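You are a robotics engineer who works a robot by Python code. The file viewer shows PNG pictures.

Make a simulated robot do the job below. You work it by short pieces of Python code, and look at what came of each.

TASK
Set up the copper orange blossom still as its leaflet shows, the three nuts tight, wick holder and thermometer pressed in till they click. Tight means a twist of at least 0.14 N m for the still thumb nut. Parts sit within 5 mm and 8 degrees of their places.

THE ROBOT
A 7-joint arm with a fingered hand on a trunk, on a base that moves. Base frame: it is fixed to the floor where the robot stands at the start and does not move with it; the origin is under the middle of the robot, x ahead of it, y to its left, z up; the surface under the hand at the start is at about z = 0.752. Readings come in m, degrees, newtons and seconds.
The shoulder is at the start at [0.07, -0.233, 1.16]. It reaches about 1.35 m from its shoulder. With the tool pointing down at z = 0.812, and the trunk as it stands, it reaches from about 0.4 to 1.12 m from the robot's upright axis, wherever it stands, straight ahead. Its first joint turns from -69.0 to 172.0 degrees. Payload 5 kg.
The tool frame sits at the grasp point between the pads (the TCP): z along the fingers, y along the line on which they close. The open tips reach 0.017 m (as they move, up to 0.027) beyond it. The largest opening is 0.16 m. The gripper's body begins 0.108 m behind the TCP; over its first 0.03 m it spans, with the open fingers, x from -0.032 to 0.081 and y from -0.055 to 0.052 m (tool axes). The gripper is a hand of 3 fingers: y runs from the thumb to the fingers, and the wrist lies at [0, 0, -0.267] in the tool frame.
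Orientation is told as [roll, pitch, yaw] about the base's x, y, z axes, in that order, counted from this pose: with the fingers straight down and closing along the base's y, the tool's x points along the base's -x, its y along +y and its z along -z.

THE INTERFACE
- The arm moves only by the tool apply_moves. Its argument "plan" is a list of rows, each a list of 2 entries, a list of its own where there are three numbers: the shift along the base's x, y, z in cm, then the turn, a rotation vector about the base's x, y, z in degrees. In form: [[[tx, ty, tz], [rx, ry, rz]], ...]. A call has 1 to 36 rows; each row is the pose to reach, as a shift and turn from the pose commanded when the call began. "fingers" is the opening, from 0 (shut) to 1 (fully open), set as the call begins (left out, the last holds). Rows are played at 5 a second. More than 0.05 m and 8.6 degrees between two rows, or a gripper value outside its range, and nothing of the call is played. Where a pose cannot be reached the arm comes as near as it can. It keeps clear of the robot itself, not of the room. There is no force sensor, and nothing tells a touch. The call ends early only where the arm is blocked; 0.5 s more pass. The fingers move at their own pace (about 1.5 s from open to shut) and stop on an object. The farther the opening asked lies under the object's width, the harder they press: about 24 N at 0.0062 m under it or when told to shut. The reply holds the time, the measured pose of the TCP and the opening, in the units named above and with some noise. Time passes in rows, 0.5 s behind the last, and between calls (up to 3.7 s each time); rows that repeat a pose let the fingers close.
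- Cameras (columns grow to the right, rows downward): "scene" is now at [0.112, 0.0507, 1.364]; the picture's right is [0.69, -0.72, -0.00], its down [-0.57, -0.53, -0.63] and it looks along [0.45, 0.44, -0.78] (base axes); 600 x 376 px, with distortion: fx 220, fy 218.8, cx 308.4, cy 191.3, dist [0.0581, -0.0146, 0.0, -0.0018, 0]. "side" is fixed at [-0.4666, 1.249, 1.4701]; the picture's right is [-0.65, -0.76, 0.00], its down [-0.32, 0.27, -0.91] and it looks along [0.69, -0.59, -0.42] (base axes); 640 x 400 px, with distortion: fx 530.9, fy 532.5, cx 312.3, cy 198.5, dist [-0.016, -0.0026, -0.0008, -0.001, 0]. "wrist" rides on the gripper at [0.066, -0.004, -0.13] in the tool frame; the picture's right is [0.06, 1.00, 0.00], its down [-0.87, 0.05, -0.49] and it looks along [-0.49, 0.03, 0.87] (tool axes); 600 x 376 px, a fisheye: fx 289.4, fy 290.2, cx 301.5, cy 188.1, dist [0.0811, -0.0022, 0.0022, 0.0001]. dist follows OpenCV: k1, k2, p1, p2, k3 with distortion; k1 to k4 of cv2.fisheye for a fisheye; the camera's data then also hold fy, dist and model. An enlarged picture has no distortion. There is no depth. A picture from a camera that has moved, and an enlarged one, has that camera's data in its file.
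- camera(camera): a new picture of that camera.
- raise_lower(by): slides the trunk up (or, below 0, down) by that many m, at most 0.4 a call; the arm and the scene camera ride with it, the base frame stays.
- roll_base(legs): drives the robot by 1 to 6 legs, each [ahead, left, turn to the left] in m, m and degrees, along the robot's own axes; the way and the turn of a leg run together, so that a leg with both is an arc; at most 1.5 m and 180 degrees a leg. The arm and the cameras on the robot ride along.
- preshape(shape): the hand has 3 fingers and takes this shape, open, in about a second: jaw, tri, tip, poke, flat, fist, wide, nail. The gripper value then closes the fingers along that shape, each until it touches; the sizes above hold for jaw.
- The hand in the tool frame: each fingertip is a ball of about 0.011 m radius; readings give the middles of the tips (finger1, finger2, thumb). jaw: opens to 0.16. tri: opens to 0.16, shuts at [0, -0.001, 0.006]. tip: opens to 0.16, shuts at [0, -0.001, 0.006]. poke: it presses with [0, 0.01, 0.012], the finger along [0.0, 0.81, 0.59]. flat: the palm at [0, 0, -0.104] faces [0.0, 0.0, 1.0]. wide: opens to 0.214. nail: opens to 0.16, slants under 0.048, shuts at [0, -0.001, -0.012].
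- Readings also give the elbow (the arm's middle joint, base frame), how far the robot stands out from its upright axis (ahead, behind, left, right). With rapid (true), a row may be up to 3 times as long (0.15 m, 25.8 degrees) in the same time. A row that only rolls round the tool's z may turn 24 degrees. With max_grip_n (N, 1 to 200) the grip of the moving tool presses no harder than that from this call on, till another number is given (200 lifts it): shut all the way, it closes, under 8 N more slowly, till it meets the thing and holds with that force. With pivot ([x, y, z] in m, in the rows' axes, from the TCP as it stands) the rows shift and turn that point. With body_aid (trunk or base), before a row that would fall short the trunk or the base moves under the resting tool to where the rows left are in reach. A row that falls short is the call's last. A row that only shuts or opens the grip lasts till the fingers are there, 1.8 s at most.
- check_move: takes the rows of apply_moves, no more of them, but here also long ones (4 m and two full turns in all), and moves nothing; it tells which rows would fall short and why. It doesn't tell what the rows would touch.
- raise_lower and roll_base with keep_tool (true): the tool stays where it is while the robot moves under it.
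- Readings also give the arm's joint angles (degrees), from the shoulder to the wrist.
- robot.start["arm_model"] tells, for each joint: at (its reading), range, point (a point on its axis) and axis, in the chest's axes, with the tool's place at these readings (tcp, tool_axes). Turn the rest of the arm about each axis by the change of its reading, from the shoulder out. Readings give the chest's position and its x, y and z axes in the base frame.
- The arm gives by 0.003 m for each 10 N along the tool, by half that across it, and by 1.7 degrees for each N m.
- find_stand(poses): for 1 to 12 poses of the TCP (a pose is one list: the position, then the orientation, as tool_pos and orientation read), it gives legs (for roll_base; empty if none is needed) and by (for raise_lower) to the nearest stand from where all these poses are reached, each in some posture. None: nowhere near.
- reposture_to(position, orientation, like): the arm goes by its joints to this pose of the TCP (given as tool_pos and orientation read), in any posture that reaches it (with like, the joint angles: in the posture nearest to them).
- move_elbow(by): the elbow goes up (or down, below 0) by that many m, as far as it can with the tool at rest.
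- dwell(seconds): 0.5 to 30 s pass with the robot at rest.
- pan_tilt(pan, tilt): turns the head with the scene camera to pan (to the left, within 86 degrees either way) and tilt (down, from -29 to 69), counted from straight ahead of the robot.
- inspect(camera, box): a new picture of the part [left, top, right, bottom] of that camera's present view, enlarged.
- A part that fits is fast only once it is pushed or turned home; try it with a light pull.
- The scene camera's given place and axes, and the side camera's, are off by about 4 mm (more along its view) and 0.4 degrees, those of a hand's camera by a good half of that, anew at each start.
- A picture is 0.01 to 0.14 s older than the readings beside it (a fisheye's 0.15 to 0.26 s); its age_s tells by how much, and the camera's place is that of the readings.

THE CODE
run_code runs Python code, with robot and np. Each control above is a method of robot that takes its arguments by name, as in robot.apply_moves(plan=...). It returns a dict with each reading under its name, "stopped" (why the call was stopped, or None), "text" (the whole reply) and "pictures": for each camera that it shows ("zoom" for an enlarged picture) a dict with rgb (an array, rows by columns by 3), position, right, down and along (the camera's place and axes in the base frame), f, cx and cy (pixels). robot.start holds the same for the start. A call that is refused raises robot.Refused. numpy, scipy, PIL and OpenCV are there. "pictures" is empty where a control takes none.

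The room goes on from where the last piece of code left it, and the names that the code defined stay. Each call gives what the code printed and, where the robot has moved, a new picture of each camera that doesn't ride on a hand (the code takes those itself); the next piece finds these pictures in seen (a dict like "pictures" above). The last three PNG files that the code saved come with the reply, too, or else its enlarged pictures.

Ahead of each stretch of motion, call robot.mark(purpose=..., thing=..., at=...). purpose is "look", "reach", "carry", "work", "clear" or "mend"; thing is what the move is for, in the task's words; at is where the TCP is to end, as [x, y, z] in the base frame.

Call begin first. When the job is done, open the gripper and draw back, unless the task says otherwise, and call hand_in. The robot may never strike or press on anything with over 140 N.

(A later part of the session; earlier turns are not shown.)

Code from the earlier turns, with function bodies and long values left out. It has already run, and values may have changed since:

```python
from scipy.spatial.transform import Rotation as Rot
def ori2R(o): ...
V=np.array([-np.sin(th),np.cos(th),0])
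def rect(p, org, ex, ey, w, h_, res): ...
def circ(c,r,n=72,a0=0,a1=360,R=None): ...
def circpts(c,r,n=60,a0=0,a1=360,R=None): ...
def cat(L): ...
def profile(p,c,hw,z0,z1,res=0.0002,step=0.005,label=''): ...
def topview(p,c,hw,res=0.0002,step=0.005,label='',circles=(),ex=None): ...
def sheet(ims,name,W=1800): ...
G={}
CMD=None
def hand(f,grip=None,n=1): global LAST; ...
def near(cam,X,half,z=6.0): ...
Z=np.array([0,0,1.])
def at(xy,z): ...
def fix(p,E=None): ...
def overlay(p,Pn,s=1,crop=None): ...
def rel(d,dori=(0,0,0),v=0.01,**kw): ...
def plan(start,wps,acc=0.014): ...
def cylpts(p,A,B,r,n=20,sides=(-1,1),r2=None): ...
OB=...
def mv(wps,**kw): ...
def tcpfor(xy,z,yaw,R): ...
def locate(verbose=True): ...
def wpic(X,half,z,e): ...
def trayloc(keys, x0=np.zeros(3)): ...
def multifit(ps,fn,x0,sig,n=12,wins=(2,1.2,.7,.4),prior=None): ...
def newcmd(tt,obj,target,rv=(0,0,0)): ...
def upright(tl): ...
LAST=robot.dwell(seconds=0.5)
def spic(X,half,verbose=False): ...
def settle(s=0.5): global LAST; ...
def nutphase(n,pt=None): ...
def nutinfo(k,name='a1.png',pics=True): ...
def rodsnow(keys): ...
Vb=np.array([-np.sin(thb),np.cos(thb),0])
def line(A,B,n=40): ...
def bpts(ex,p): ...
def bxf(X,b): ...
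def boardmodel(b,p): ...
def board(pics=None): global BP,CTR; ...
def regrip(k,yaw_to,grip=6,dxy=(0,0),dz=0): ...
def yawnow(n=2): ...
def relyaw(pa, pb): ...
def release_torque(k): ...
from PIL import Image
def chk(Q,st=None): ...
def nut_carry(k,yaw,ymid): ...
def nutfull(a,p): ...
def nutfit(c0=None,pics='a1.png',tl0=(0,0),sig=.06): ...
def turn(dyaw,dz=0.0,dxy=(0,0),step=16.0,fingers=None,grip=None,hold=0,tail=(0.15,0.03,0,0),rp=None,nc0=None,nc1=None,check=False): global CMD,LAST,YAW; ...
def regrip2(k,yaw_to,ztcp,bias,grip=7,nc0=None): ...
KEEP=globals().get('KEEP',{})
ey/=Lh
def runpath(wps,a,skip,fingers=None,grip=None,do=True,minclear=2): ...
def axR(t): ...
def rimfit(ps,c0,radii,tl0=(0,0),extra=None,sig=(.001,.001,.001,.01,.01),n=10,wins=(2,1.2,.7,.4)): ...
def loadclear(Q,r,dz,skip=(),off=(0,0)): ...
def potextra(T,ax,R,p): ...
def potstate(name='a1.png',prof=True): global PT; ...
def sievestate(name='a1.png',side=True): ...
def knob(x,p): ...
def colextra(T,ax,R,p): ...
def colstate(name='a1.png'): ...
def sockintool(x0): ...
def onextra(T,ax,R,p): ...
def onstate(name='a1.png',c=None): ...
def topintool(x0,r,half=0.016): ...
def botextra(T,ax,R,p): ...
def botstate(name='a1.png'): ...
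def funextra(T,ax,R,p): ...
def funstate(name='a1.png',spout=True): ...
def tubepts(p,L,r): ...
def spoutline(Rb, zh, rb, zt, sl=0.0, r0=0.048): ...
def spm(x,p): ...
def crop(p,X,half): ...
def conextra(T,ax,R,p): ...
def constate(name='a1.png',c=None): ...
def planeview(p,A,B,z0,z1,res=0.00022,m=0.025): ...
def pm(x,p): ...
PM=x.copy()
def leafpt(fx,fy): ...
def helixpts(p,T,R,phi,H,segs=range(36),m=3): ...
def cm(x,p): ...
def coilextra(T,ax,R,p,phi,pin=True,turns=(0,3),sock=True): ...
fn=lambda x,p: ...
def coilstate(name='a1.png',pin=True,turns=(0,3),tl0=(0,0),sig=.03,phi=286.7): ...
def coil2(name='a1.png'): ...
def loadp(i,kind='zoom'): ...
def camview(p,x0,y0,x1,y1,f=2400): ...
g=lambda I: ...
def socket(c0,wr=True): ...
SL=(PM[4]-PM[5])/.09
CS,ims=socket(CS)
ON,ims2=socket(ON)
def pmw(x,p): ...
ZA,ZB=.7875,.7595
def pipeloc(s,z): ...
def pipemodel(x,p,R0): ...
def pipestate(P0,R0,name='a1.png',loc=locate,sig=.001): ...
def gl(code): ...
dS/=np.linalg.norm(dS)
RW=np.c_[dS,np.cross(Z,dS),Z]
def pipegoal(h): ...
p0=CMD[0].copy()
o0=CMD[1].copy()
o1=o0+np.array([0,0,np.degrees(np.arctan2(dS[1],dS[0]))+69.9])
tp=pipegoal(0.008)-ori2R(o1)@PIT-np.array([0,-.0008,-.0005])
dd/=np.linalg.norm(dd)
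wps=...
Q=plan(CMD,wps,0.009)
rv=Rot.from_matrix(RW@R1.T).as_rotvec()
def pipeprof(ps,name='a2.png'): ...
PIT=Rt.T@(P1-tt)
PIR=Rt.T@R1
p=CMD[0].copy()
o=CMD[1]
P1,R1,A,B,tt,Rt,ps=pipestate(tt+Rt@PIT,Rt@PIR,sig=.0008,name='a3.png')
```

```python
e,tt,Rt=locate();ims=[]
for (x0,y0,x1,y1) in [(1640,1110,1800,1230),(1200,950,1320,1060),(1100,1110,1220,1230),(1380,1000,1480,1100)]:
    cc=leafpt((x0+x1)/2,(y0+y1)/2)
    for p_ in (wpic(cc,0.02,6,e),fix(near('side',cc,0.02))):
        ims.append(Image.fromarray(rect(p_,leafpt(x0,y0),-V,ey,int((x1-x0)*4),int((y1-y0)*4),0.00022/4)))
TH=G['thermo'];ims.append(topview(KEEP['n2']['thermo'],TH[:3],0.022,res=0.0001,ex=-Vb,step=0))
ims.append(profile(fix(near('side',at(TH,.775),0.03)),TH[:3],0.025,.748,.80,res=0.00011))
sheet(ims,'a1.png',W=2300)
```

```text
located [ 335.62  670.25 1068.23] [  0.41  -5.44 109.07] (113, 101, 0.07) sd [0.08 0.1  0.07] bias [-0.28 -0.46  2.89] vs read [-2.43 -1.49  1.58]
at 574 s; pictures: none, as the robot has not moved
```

View /workdir/runs/start0/a1.png

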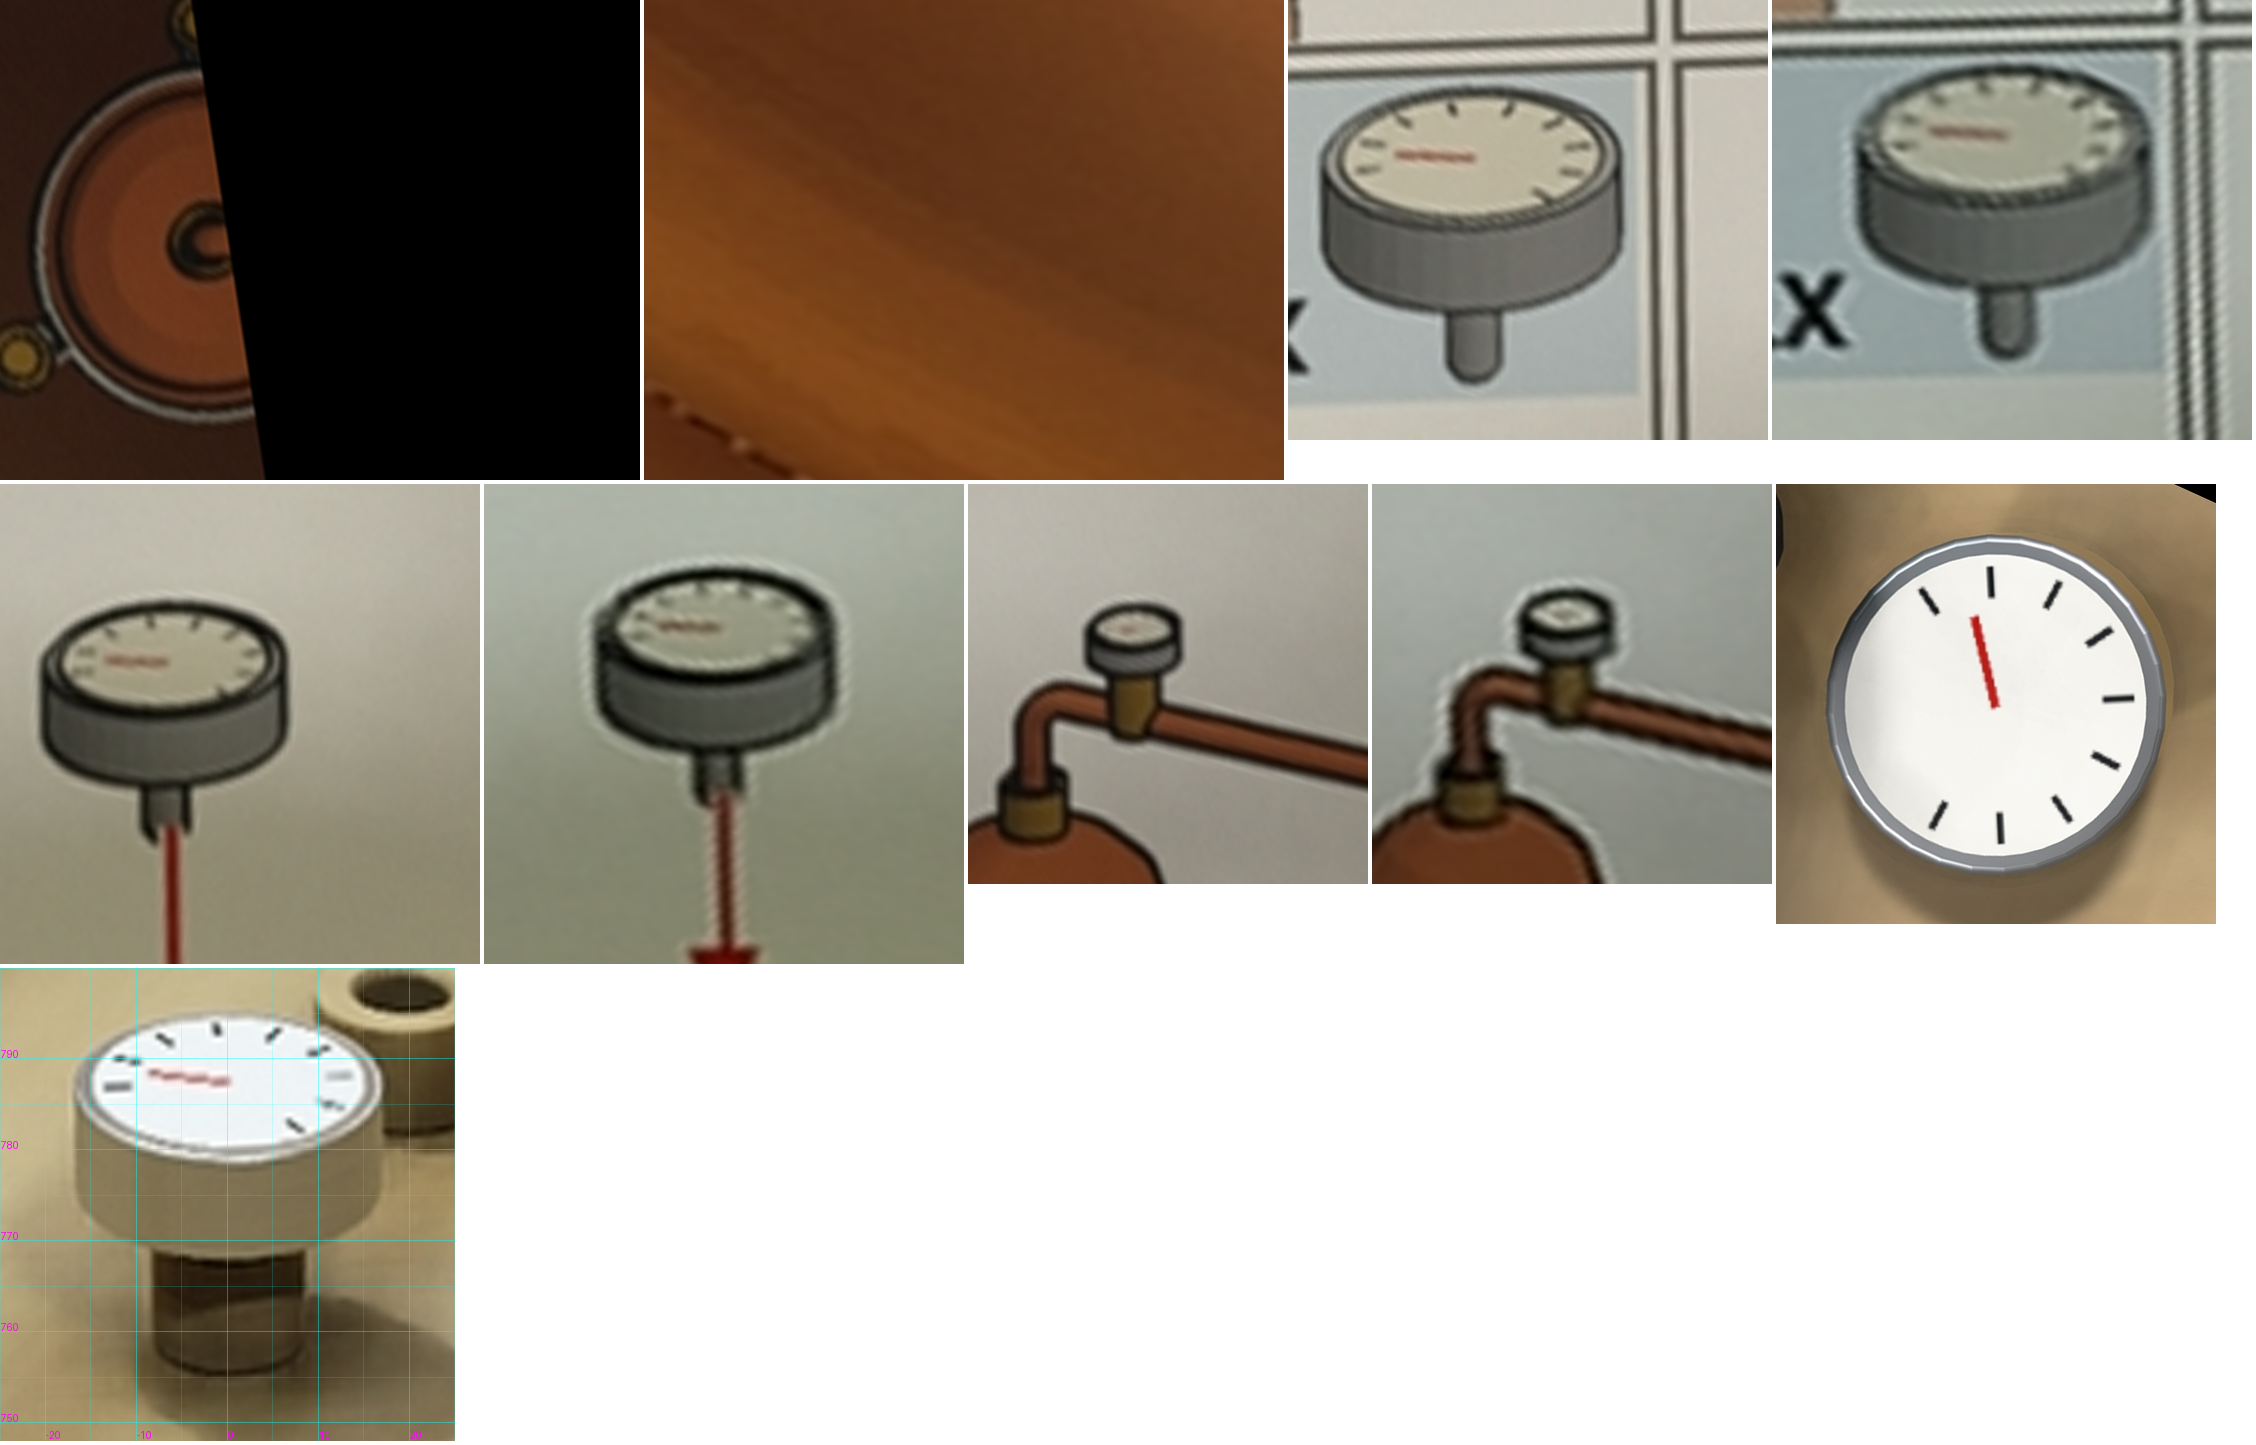

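```python
robot.mark(purpose='clear',thing='swan-neck pipe',at=[float(CMD[0][0]),float(CMD[0][1]),1.11])
p0=CMD[0].copy();o0=CMD[1].copy();PF=(P1.copy(),R1.copy())
hand(0.18)
TS=P1+R1@pipeloc(.0399,.8575)
OB['pipe2']=[(*(P1+R1@pipeloc(s_,.83))[:2],.0065,(P1+R1@pipeloc(s_,PM[4]-(s_-.06)*SL))[2]+.006) for s_ in np.arange(0,.181,.006)]+[(TS[0],TS[1],.009,TS[2])]
OB['rests']+=[(.5626,.1677,.0105,.772),(.6777,.0715,.0115,.779)]
mv([(at(p0,1.108),[0,-3,o0[2]-1],0.016)])
p0=CMD[0].copy();yw=60;gp=tcpfor(TH[:2],0.812,yw,.017)-np.array([-.0002,-.0005,-.0007])
robot.mark(purpose='reach',thing='thermometer',at=[float(gp[0]),float(gp[1]),0.7885])
wps=[(at(p0+np.array([0.04,-0.13,0]),1.11),[0,-1,98],0.04,0.05),(at(gp+np.array([-0.012,0.03,0]),0.91),yw+2,0.045,0.04),(at(gp,0.85),yw,0.028,0.01),(gp,yw,0.014)]
runpath(wps,.036,('thermo',),fingers=0.30);settle(0.5)
e2,tt2,Rt2=trayloc([])
pw=wpic(TH[:3],0.02,5,e2)
x,q=multifit([pw],lambda x,p:circpts(at(x,.7870),.01512,80),TH[:2],[.0007,.0007]);print(x*1000,q,(x-TH[:2])*1000,'in tool',Rt2.T@(at(x,.787)-tt2)*1000)
sheet([overlay(pw,circ(at(x,.787),.01512,80))],'a1.png')
```

```text
t=575.1 tcp=[335.9, 671.2, 1063.7] ori=[0.55, -5.35, 109.05] open=0.028 q=[113.5, 5.6, -104.1, 112.6, -64.9, 15.8, 17.5] stop=None
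 tips [[14.3, 25.2, 5.6], [-15.1, 23.6, 5.7], [-0.2, -26.2, 5.3]]
t=576.8 tcp=[336.0, 671.4, 1106.9] ori=[0.27, -2.78, 108.04] open=0.0284 q=[117.2, 4.6, -102.7, 111.3, -67.5, 20.7, 18.1] stop=None
 rows 8 err mm [ 0.14  0.69 -1.06] deg [ 0.27  0.22 -0.28]
rows 23 clear [(31.7, 'rests', 20), (31.7, 'rests', 21), (31.7, 'rests', 22)]
t=581.5 tcp=[539.0, 221.9, 811.3] ori=[0.07, 0.01, 59.94] open=0.0478 q=[97.8, 49.0, -122.3, 116.9, -64.1, -7.2, 22.9] stop=None
 rows 23 err mm [-0.72  0.35 -1.4 ] deg [ 0.07  0.01 -0.06]
located [538.99 221.82 810.97] [ 0.05 -0.01 59.86] (31, 25, 0.14) sd [0.11 0.09 0.15] bias [-0.71  0.3  -1.73] vs read [ 0.11 -0.06 -0.33]
[536.4942 223.8389] (0.41, 0.107, 0.83, 52) [-0.8682  1.5211] in tool [-0.4848  3.1524 23.9759]
at 582 s; pictures: scene, side, a1.png
```

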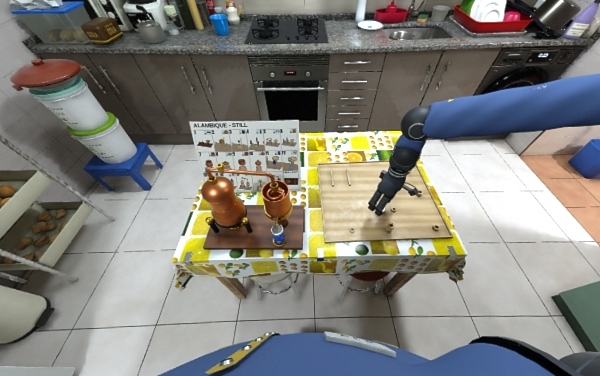

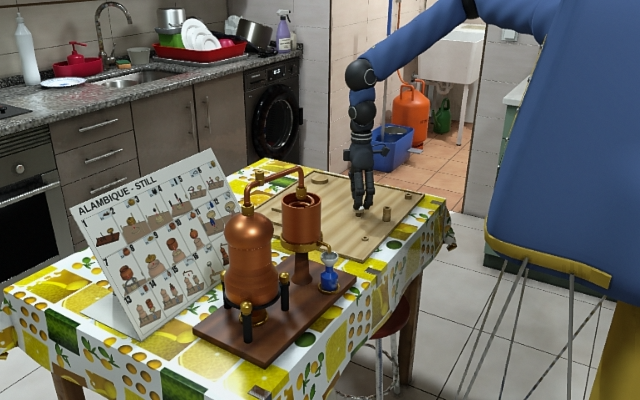

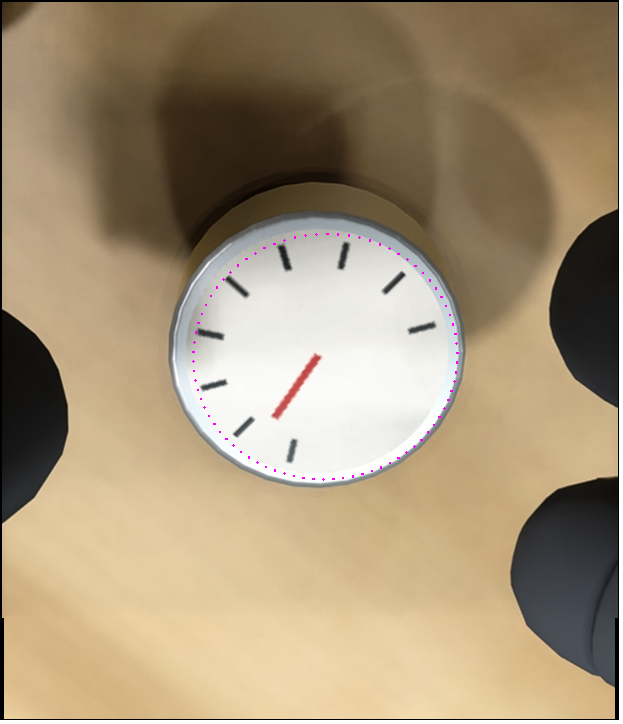

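```python
def dialm(x,p):
    hdg=np.degrees(np.arctan2(*(p['position'][:2]-x[:2])[::-1]))
    return cat([circpts(at(x,.7863),x[2],80),circpts(at(x,.7760),x[2],30,hdg-55,hdg+55)])
x,q=multifit([pw],dialm,np.r_[TH[:2],.0169],[.0007,.0007,.0001]);print(x*1000,q,(x[:2]-TH[:2])*1000,'in tool',Rt2.T@(at(x,.7866)-tt2)*1000);THX=x.copy()
ps=[fix(near('side',TS,0.025)),spic(TS,0.025)]
fn=lambda x,p:cat([circpts(x,.0087,60),cylpts(p,x-.002*Z,x-.012*Z,.0089,8)])
y,q=multifit(ps,fn,TS,[.001,.001,.0005],n=20);print('tsock',y*1000,q,(y-TS)*1000);TS=y
sheet([overlay(pw,dialm(x,pw)[0])]+[overlay(p_,fn(y,p_)[0],5,crop=120) for p_ in ps],'a1.png',W=2000)
```

```text
[536.9956 222.5445  16.7286] (0.73, 0.092, 0.92, 101) [-0.3667  0.2267] in tool [ 0.3828  2.0685 24.3749]
tsock [ 323.1848  715.5526 1091.6961] (0.66, 0.146, 0.74, 144) [-0.6589 -0.5513 -0.2211]
at 582 s; pictures: a1.png
```

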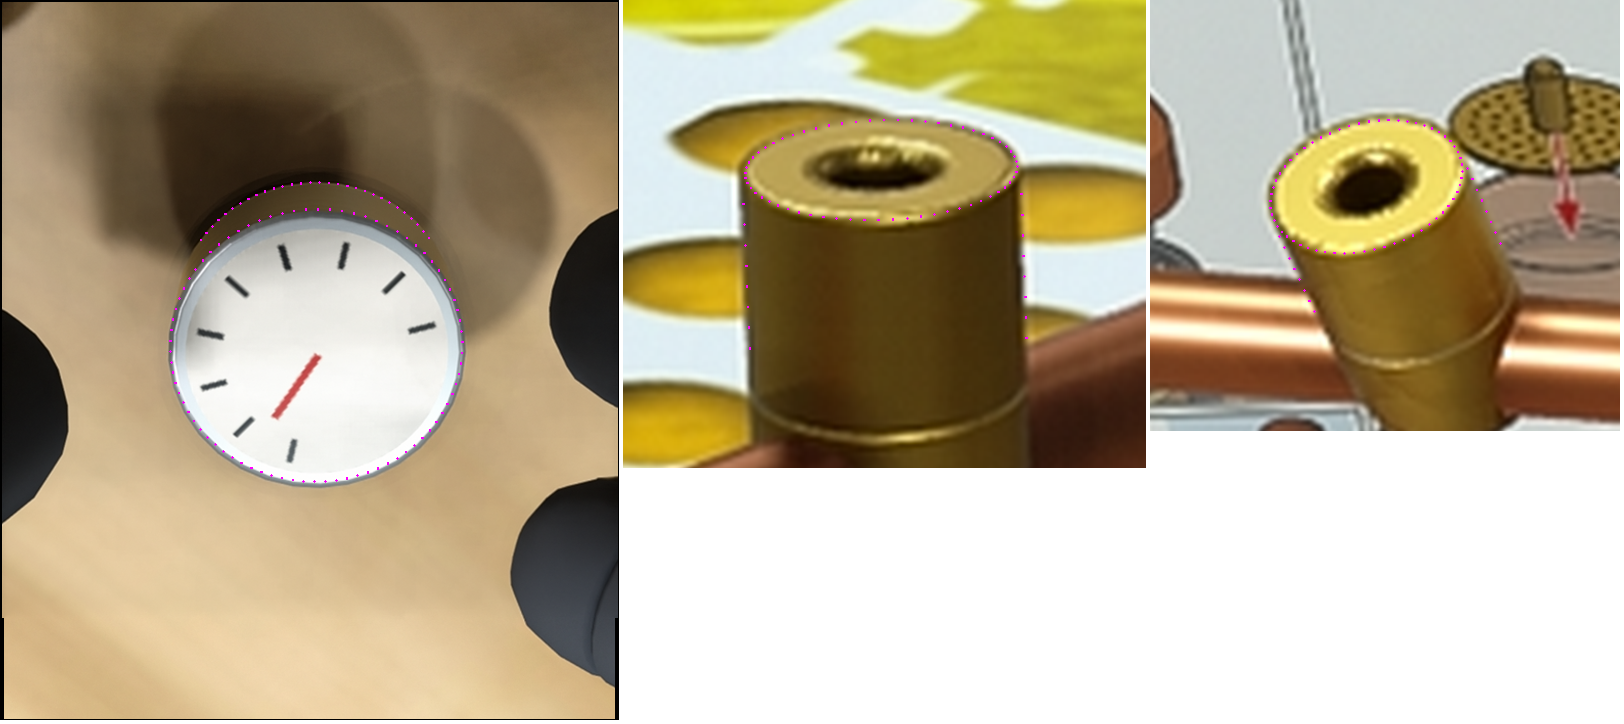

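```python
d=Rt2@(np.array([.00038,.00207,.02437])-np.array([0,.0024,.0012]))
p=CMD[0]+d;mv([(at(p,0.801),yw,0.008,0.003),(p,yw,0.007)])
hand(0,grip=12)
def thextra(T,ax,R,p):
    hdg=np.degrees(np.arctan2(*(p['position'][:2]-T[:2])[::-1]))
    L=[circpts(T-.0103*ax,.0169,30,hdg-(50 if p.get('cam')=='wrist' else 75),hdg+(50 if p.get('cam')=='wrist' else 75),R=R)]
    if STEM and p.get('cam')=='side': L.append(cylpts(p,T-STEM[0]*ax,T-STEM[1]*ax,.0031,10))
    return L
STEM=None
def thstate(c,name='a1.png',loc=locate,tl0=(0,0),sig=.02,prof=None):
    e,tt,Rt=loc();c=tt+Rt@HT if c is None else c
    ps=[wpic(c,0.02,5,e),fix(near('side',c-.015*Z,0.035)),spic(c-.015*Z,0.035)];ps[0]['cam']='wrist'
    a,im_=rimfit(ps,c,[.0168],tl0=tl0,extra=thextra,sig=(.0006,.0006,.0006,sig,sig),n=20,wins=(1.5,1,.6,.4));ax,R=axR(a[3:])
    B=a[:3]-.027*ax;print('in tool',(Rt.T@(a[:3]-tt)*1000).round(2),'tip-TS',((B-TS)*1000).round(2),LAST['fingertips'])
    if prof is not None: im_=[im_[0],profile(ps[1],prof,0.028,prof[2]-.03,prof[2]+.045,res=0.0001),profile(ps[2],prof,0.028,prof[2]-.03,prof[2]+.05,res=0.00011)]
    sheet(im_,name,W=2000);return a,B,tt,Rt,ps
a,B,tt,Rt,ps=thstate(at(THX,.7863),loc=lambda:trayloc([]),sig=.01);HT=Rt.T@(a[:3]-tt)
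```

```text
t=583.7 tcp=[540.2, 222.4, 788.3] ori=[0.02, -0.0, 59.85] open=0.0478 q=[95.7, 48.6, -122.5, 115.6, -62.8, -8.6, 22.1] stop=None
 rows 8 err mm [ 0.41  1.34 -1.23] deg [ 0.02 -0.   -0.15]
t=585.2 tcp=[540.4, 222.2, 788.1] ori=[0.01, -0.0, 59.84] open=0.0246 q=[95.7, 48.6, -122.5, 115.6, -62.8, -8.6, 22.1] stop=None
 tips [[15.0, 23.0, 5.9], [-14.6, 24.2, 6.4], [0.3, -22.9, 5.2]]
located [538.74 221.89 788.22] [ 0.07  0.02 59.89] (26, 24, 0.1) sd [0.15 0.07 0.12] bias [-1.04  0.85 -1.31] vs read [-1.68 -0.27  0.11]
rim [537.   223.44 786.58] tilt [3.2  2.64] (0.36, 0.158, 0.66, 247)
in tool [-0.47  2.28  1.63] tip-TS [ 212.31 -493.35 -332.04] [[0.015, 0.023, 0.0059], [-0.0146, 0.0242, 0.0064], [0.0003, -0.0229, 0.0052]]
at 585 s; pictures: scene, side, a1.png
```

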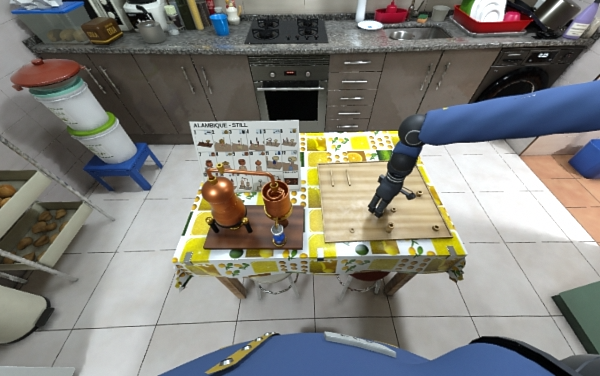

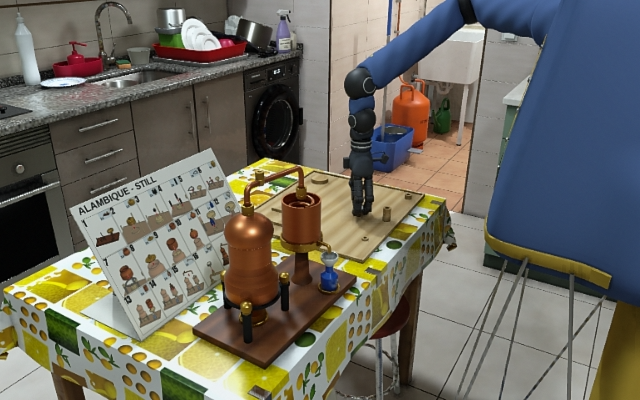

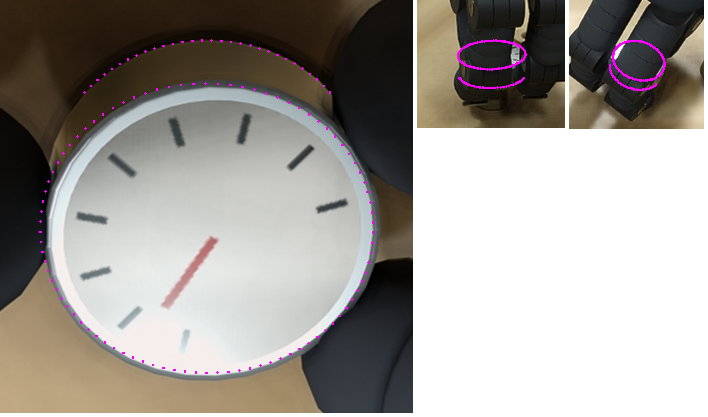

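```python
OB.pop('thermo',None);HT=np.array([-.0005,.0027,.0016])
p0=CMD[0].copy();y0=CMD[1][2];yw=y0+86.5
tp=TS+(.006+.027)*Z-ori2R([0,0,yw])@HT-np.array([-.0002,-.0008,-.0004])
robot.mark(purpose='carry',thing='thermometer',at=[float(tp[0]),float(tp[1]),float(tp[2]-0.0225)])
dd=(tp-p0)[:2];dd/=np.linalg.norm(dd)
wps=[(at(p0,0.825),y0,0.009,0.012),(at(p0[:2]+0.03*dd,0.96),y0+10,0.035,0.05),(at(p0[:2]+0.27*dd,1.15),y0+52,0.045,0.08),(at(tp,1.155),yw,0.04,0.018),(tp,yw,0.010)]
Q=runpath(wps,.025,(),do=False);print(loadclear(Q,.017,.03))
mv(wps,acc=0.011);settle(0.6)
STEM=(.019,.024)
a,B,tt,Rt,ps=thstate(None,sig=.04,prof=TS)
```

```text
rows 28 clear [(21.9, 'pipe2', 25), (21.9, 'pipe2', 26), (21.9, 'pipe2', 27)]
28 every row is in reach
[(4.8, 'pipe2', 25), (30.5, 'rests', 0), (60.5, 'still', 25), (113.4, 'cup', 17), (219.1, 'dish', 26)]
t=591.0 tcp=[325.5, 718.5, 1124.7] ori=[0.19, 0.15, 146.56] open=0.0244 q=[123.3, -3.0, -106.7, 104.8, -63.7, 27.4, -19.5] stop=None
 rows 28 err mm [ 0.25  0.17 -1.95] deg [0.19 0.15 0.06]
located [ 324.39  718.28 1126.57] [  0.24   0.11 146.62] (99, 91, 0.06) sd [0.12 0.12 0.07] bias [-0.9  -0.04 -0.12] vs read [-1.17 -0.12  1.73]
rim [ 322.15  715.88 1125.9 ] tilt [-1.61 -1.52] (0.41, 0.144, 0.72, 253)
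in tool [-0.55  3.24  0.69] tip-TS [-0.28  1.04  7.22] [[0.015, 0.023, 0.0059], [-0.0146, 0.0242, 0.0064], [0.0003, -0.0229, 0.0052]]
at 592 s; pictures: scene, side, a1.png
```

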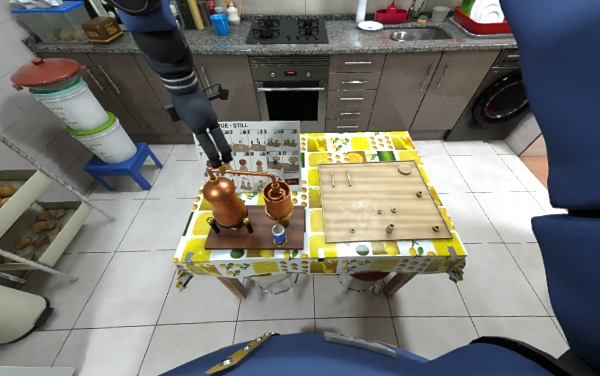

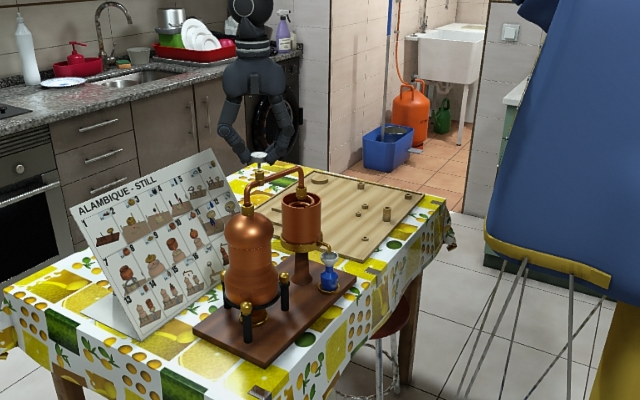

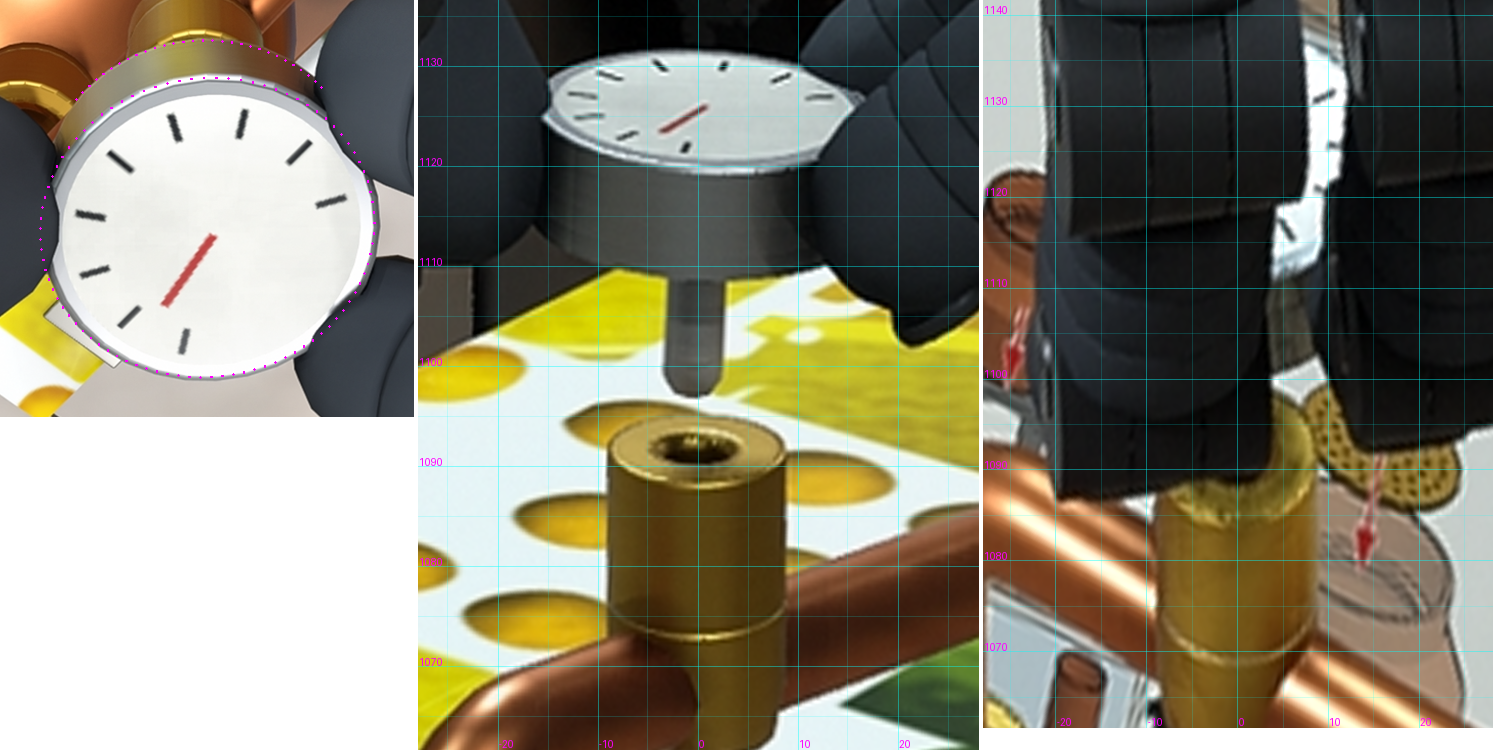

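```python
import inspect
robot.mark(purpose='carry',thing='thermometer',at=[0.3235,0.7185,1.106])
p1,o1=newcmd(tt,B,TS+np.array([0,0,0.004]),upright(a[3:]))
print(p1,o1)
p2=p1-0.006*Z
mv([(p1,o1,0.002),(p2,o1,0.002)])
STEM=None
a,B,tt,Rt,ps=thstate(None,prof=TS)
print(a)
```

```text
[0.3263 0.718  1.1234] [  2.1584  -0.4986 146.4906]
t=594.5 tcp=[327.0, 717.6, 1117.0] ori=[2.21, -0.22, 146.55] open=0.0247 q=[122.4, -3.5, -107.4, 103.5, -64.0, 28.8, -20.6] stop=None
 rows 14 err mm [ 0.68 -0.47 -0.35] deg [0.05 0.28 0.06]
located [ 326.24  717.91 1117.34] [  2.1   -0.25 146.66] (96, 90, 0.05) sd [0.12 0.12 0.07] bias [-0.11 -0.11 -0.03] vs read [-0.79  0.36  0.32]
rim [ 323.9   715.45 1116.82] tilt [-1.14 -1.03] (0.43, 0.128, 0.72, 243)
in tool [-0.59  3.32  0.64] tip-TS [ 1.25  0.38 -1.86] [[0.015, 0.023, 0.0059], [-0.0146, 0.0242, 0.0064], [0.0003, -0.0229, 0.0052]]
[ 0.3239  0.7154  1.1168 -0.0199 -0.018 ]
at 595 s; pictures: scene, side, a1.png
```

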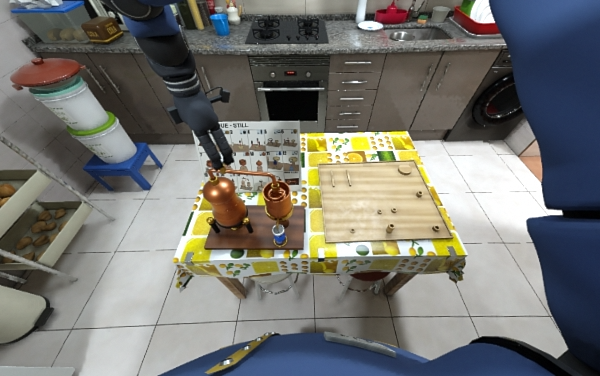

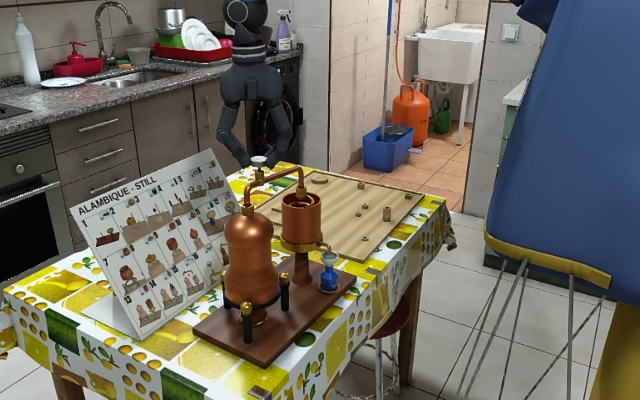

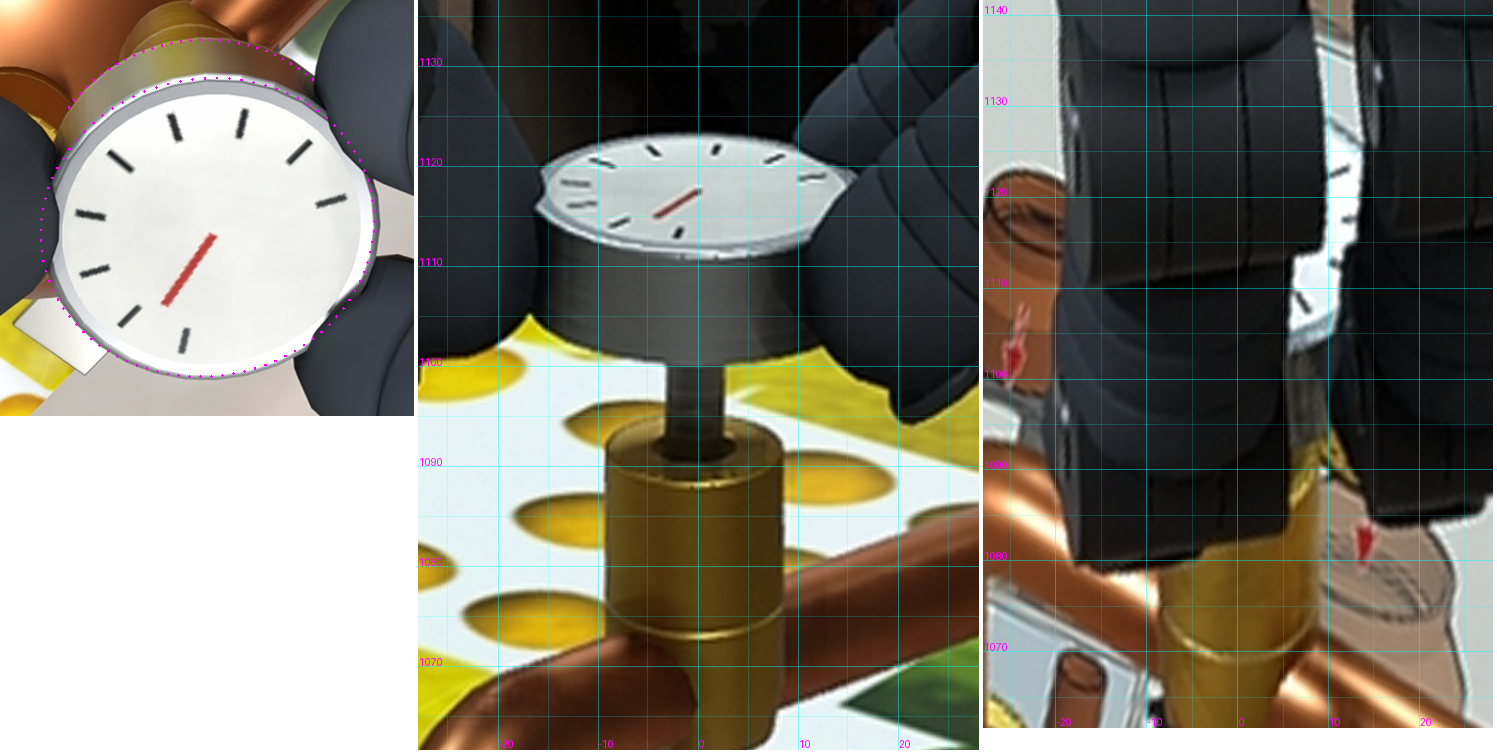

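```python
HT=Rt.T@(a[:3]-tt)
rel([-0.0005,0,-0.011],v=0.002)
a,B,tt,Rt,ps=thstate(None,prof=TS)
print(a)
```

```text
t=596.6 tcp=[326.4, 719.1, 1108.8] ori=[2.15, -0.22, 146.6] open=0.0257 q=[121.7, -3.7, -107.7, 103.5, -63.8, 28.1, -20.5] stop=None
 rows 10 err mm [0.53 1.09 2.44] deg [-0.01  0.28  0.11]
located [ 325.39  718.02 1108.95] [  2.12  -0.31 146.66] (95, 88, 0.05) sd [0.12 0.12 0.07] bias [-0.46  0.    2.58] vs read [-0.99 -1.09  0.14]
rim [ 322.93  715.18 1109.44] tilt [-1.64 -1.34] (0.43, 0.112, 0.78, 233)
in tool [-0.5   3.74 -0.35] tip-TS [ 0.52  0.26 -9.24] [[0.015, 0.023, 0.0059], [-0.0147, 0.0248, 0.0054], [0.001, -0.0217, 0.0038]]
[ 0.3229  0.7152  1.1094 -0.0287 -0.0234]
at 597 s; pictures: scene, side, a1.png
```

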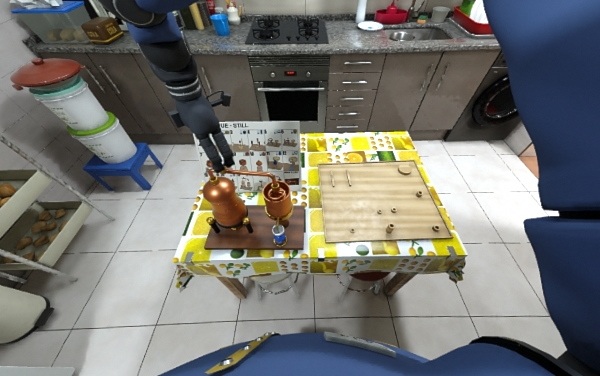

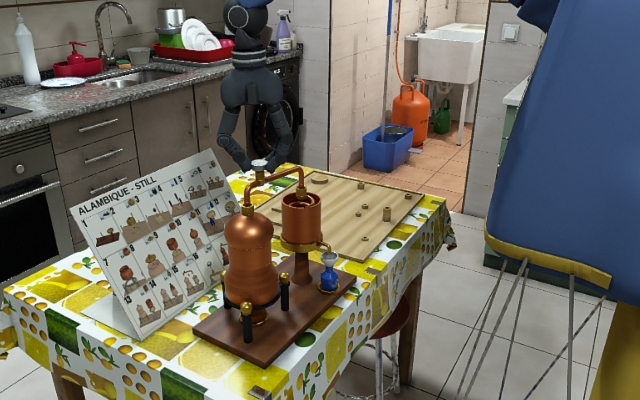

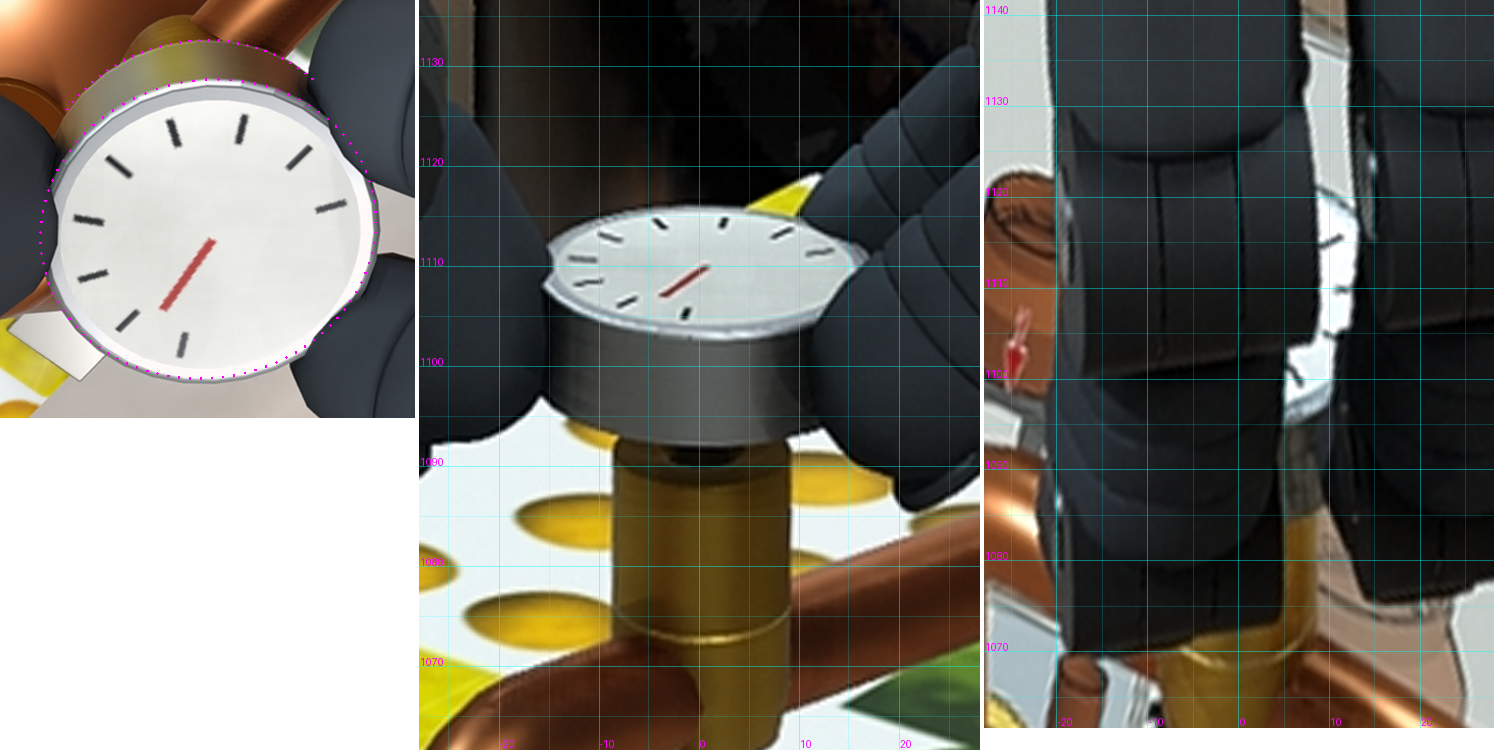

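```python
robot.mark(purpose='work',thing='thermometer',at=[0.3254,0.718,1.101])
rel([0,0,-0.003],v=0.001,grip=22)
a,B,tt,Rt,ps=thstate(None,prof=TS)
print(a)
```

```text
t=598.3 tcp=[327.2, 719.0, 1104.5] ori=[2.19, -0.22, 146.55] open=0.0252 q=[121.5, -3.8, -107.8, 103.5, -63.7, 27.9, -20.5] stop=None
 rows 8 err mm [1.4  0.98 1.15] deg [0.03 0.27 0.06]
located [ 325.71  718.18 1105.99] [  2.15  -0.3  146.67] (96, 88, 0.06) sd [0.12 0.12 0.07] bias [-0.13  0.16  2.62] vs read [-1.54 -0.82  1.47]
rim [ 323.29  715.47 1106.58] tilt [-1.39 -1.34] (0.44, 0.124, 0.76, 246)
in tool [-0.54  3.61 -0.46] tip-TS [  0.76   0.55 -12.1 ] [[0.0147, 0.0221, 0.0059], [-0.0147, 0.0227, 0.0051], [0.001, -0.0217, 0.0038]]
[ 0.3233  0.7155  1.1066 -0.0243 -0.0233]
at 598 s; pictures: scene, side, a1.png
```

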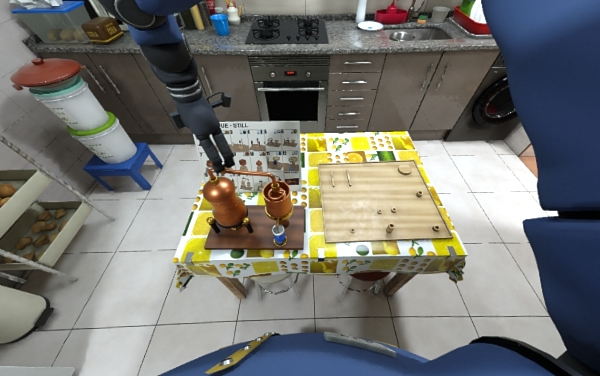

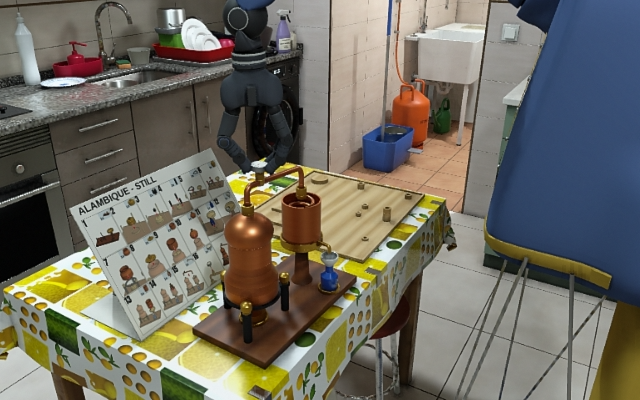

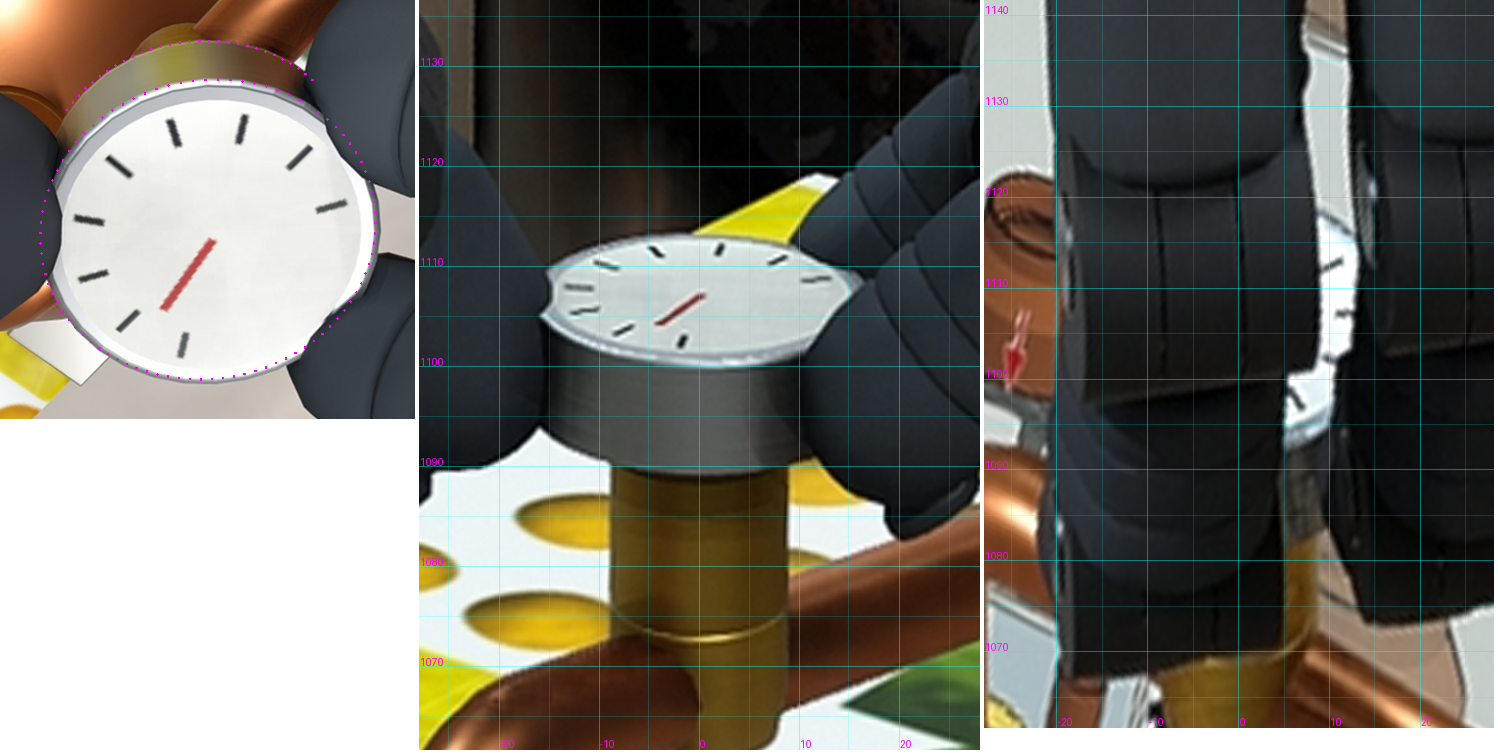

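```python
rel([0,0,-0.003],v=0.001)
a,B,tt,Rt,ps=thstate(None,prof=TS)
print(a)
```

```text
t=600.0 tcp=[328.8, 718.4, 1103.7] ori=[2.19, -0.31, 146.56] open=0.0252 q=[121.4, -3.8, -107.9, 103.5, -63.7, 27.8, -20.6] stop=None
 rows 8 err mm [2.94 0.37 3.35] deg [0.03 0.19 0.07]
located [ 326.07  717.89 1104.41] [  2.17  -0.35 146.69] (92, 84, 0.06) sd [0.12 0.12 0.07] bias [ 0.22 -0.13  4.04] vs read [-2.72 -0.5   0.69]
rim [ 323.63  715.22 1105.25] tilt [-1.07 -1.28] (0.45, 0.116, 0.79, 240)
in tool [-0.58  3.6  -0.71] tip-TS [  0.95   0.27 -13.43] [[0.0147, 0.0221, 0.0059], [-0.0147, 0.0227, 0.0051], [0.001, -0.0217, 0.0038]]
[ 0.3236  0.7152  1.1053 -0.0187 -0.0224]
at 600 s; pictures: scene, side, a1.png
```

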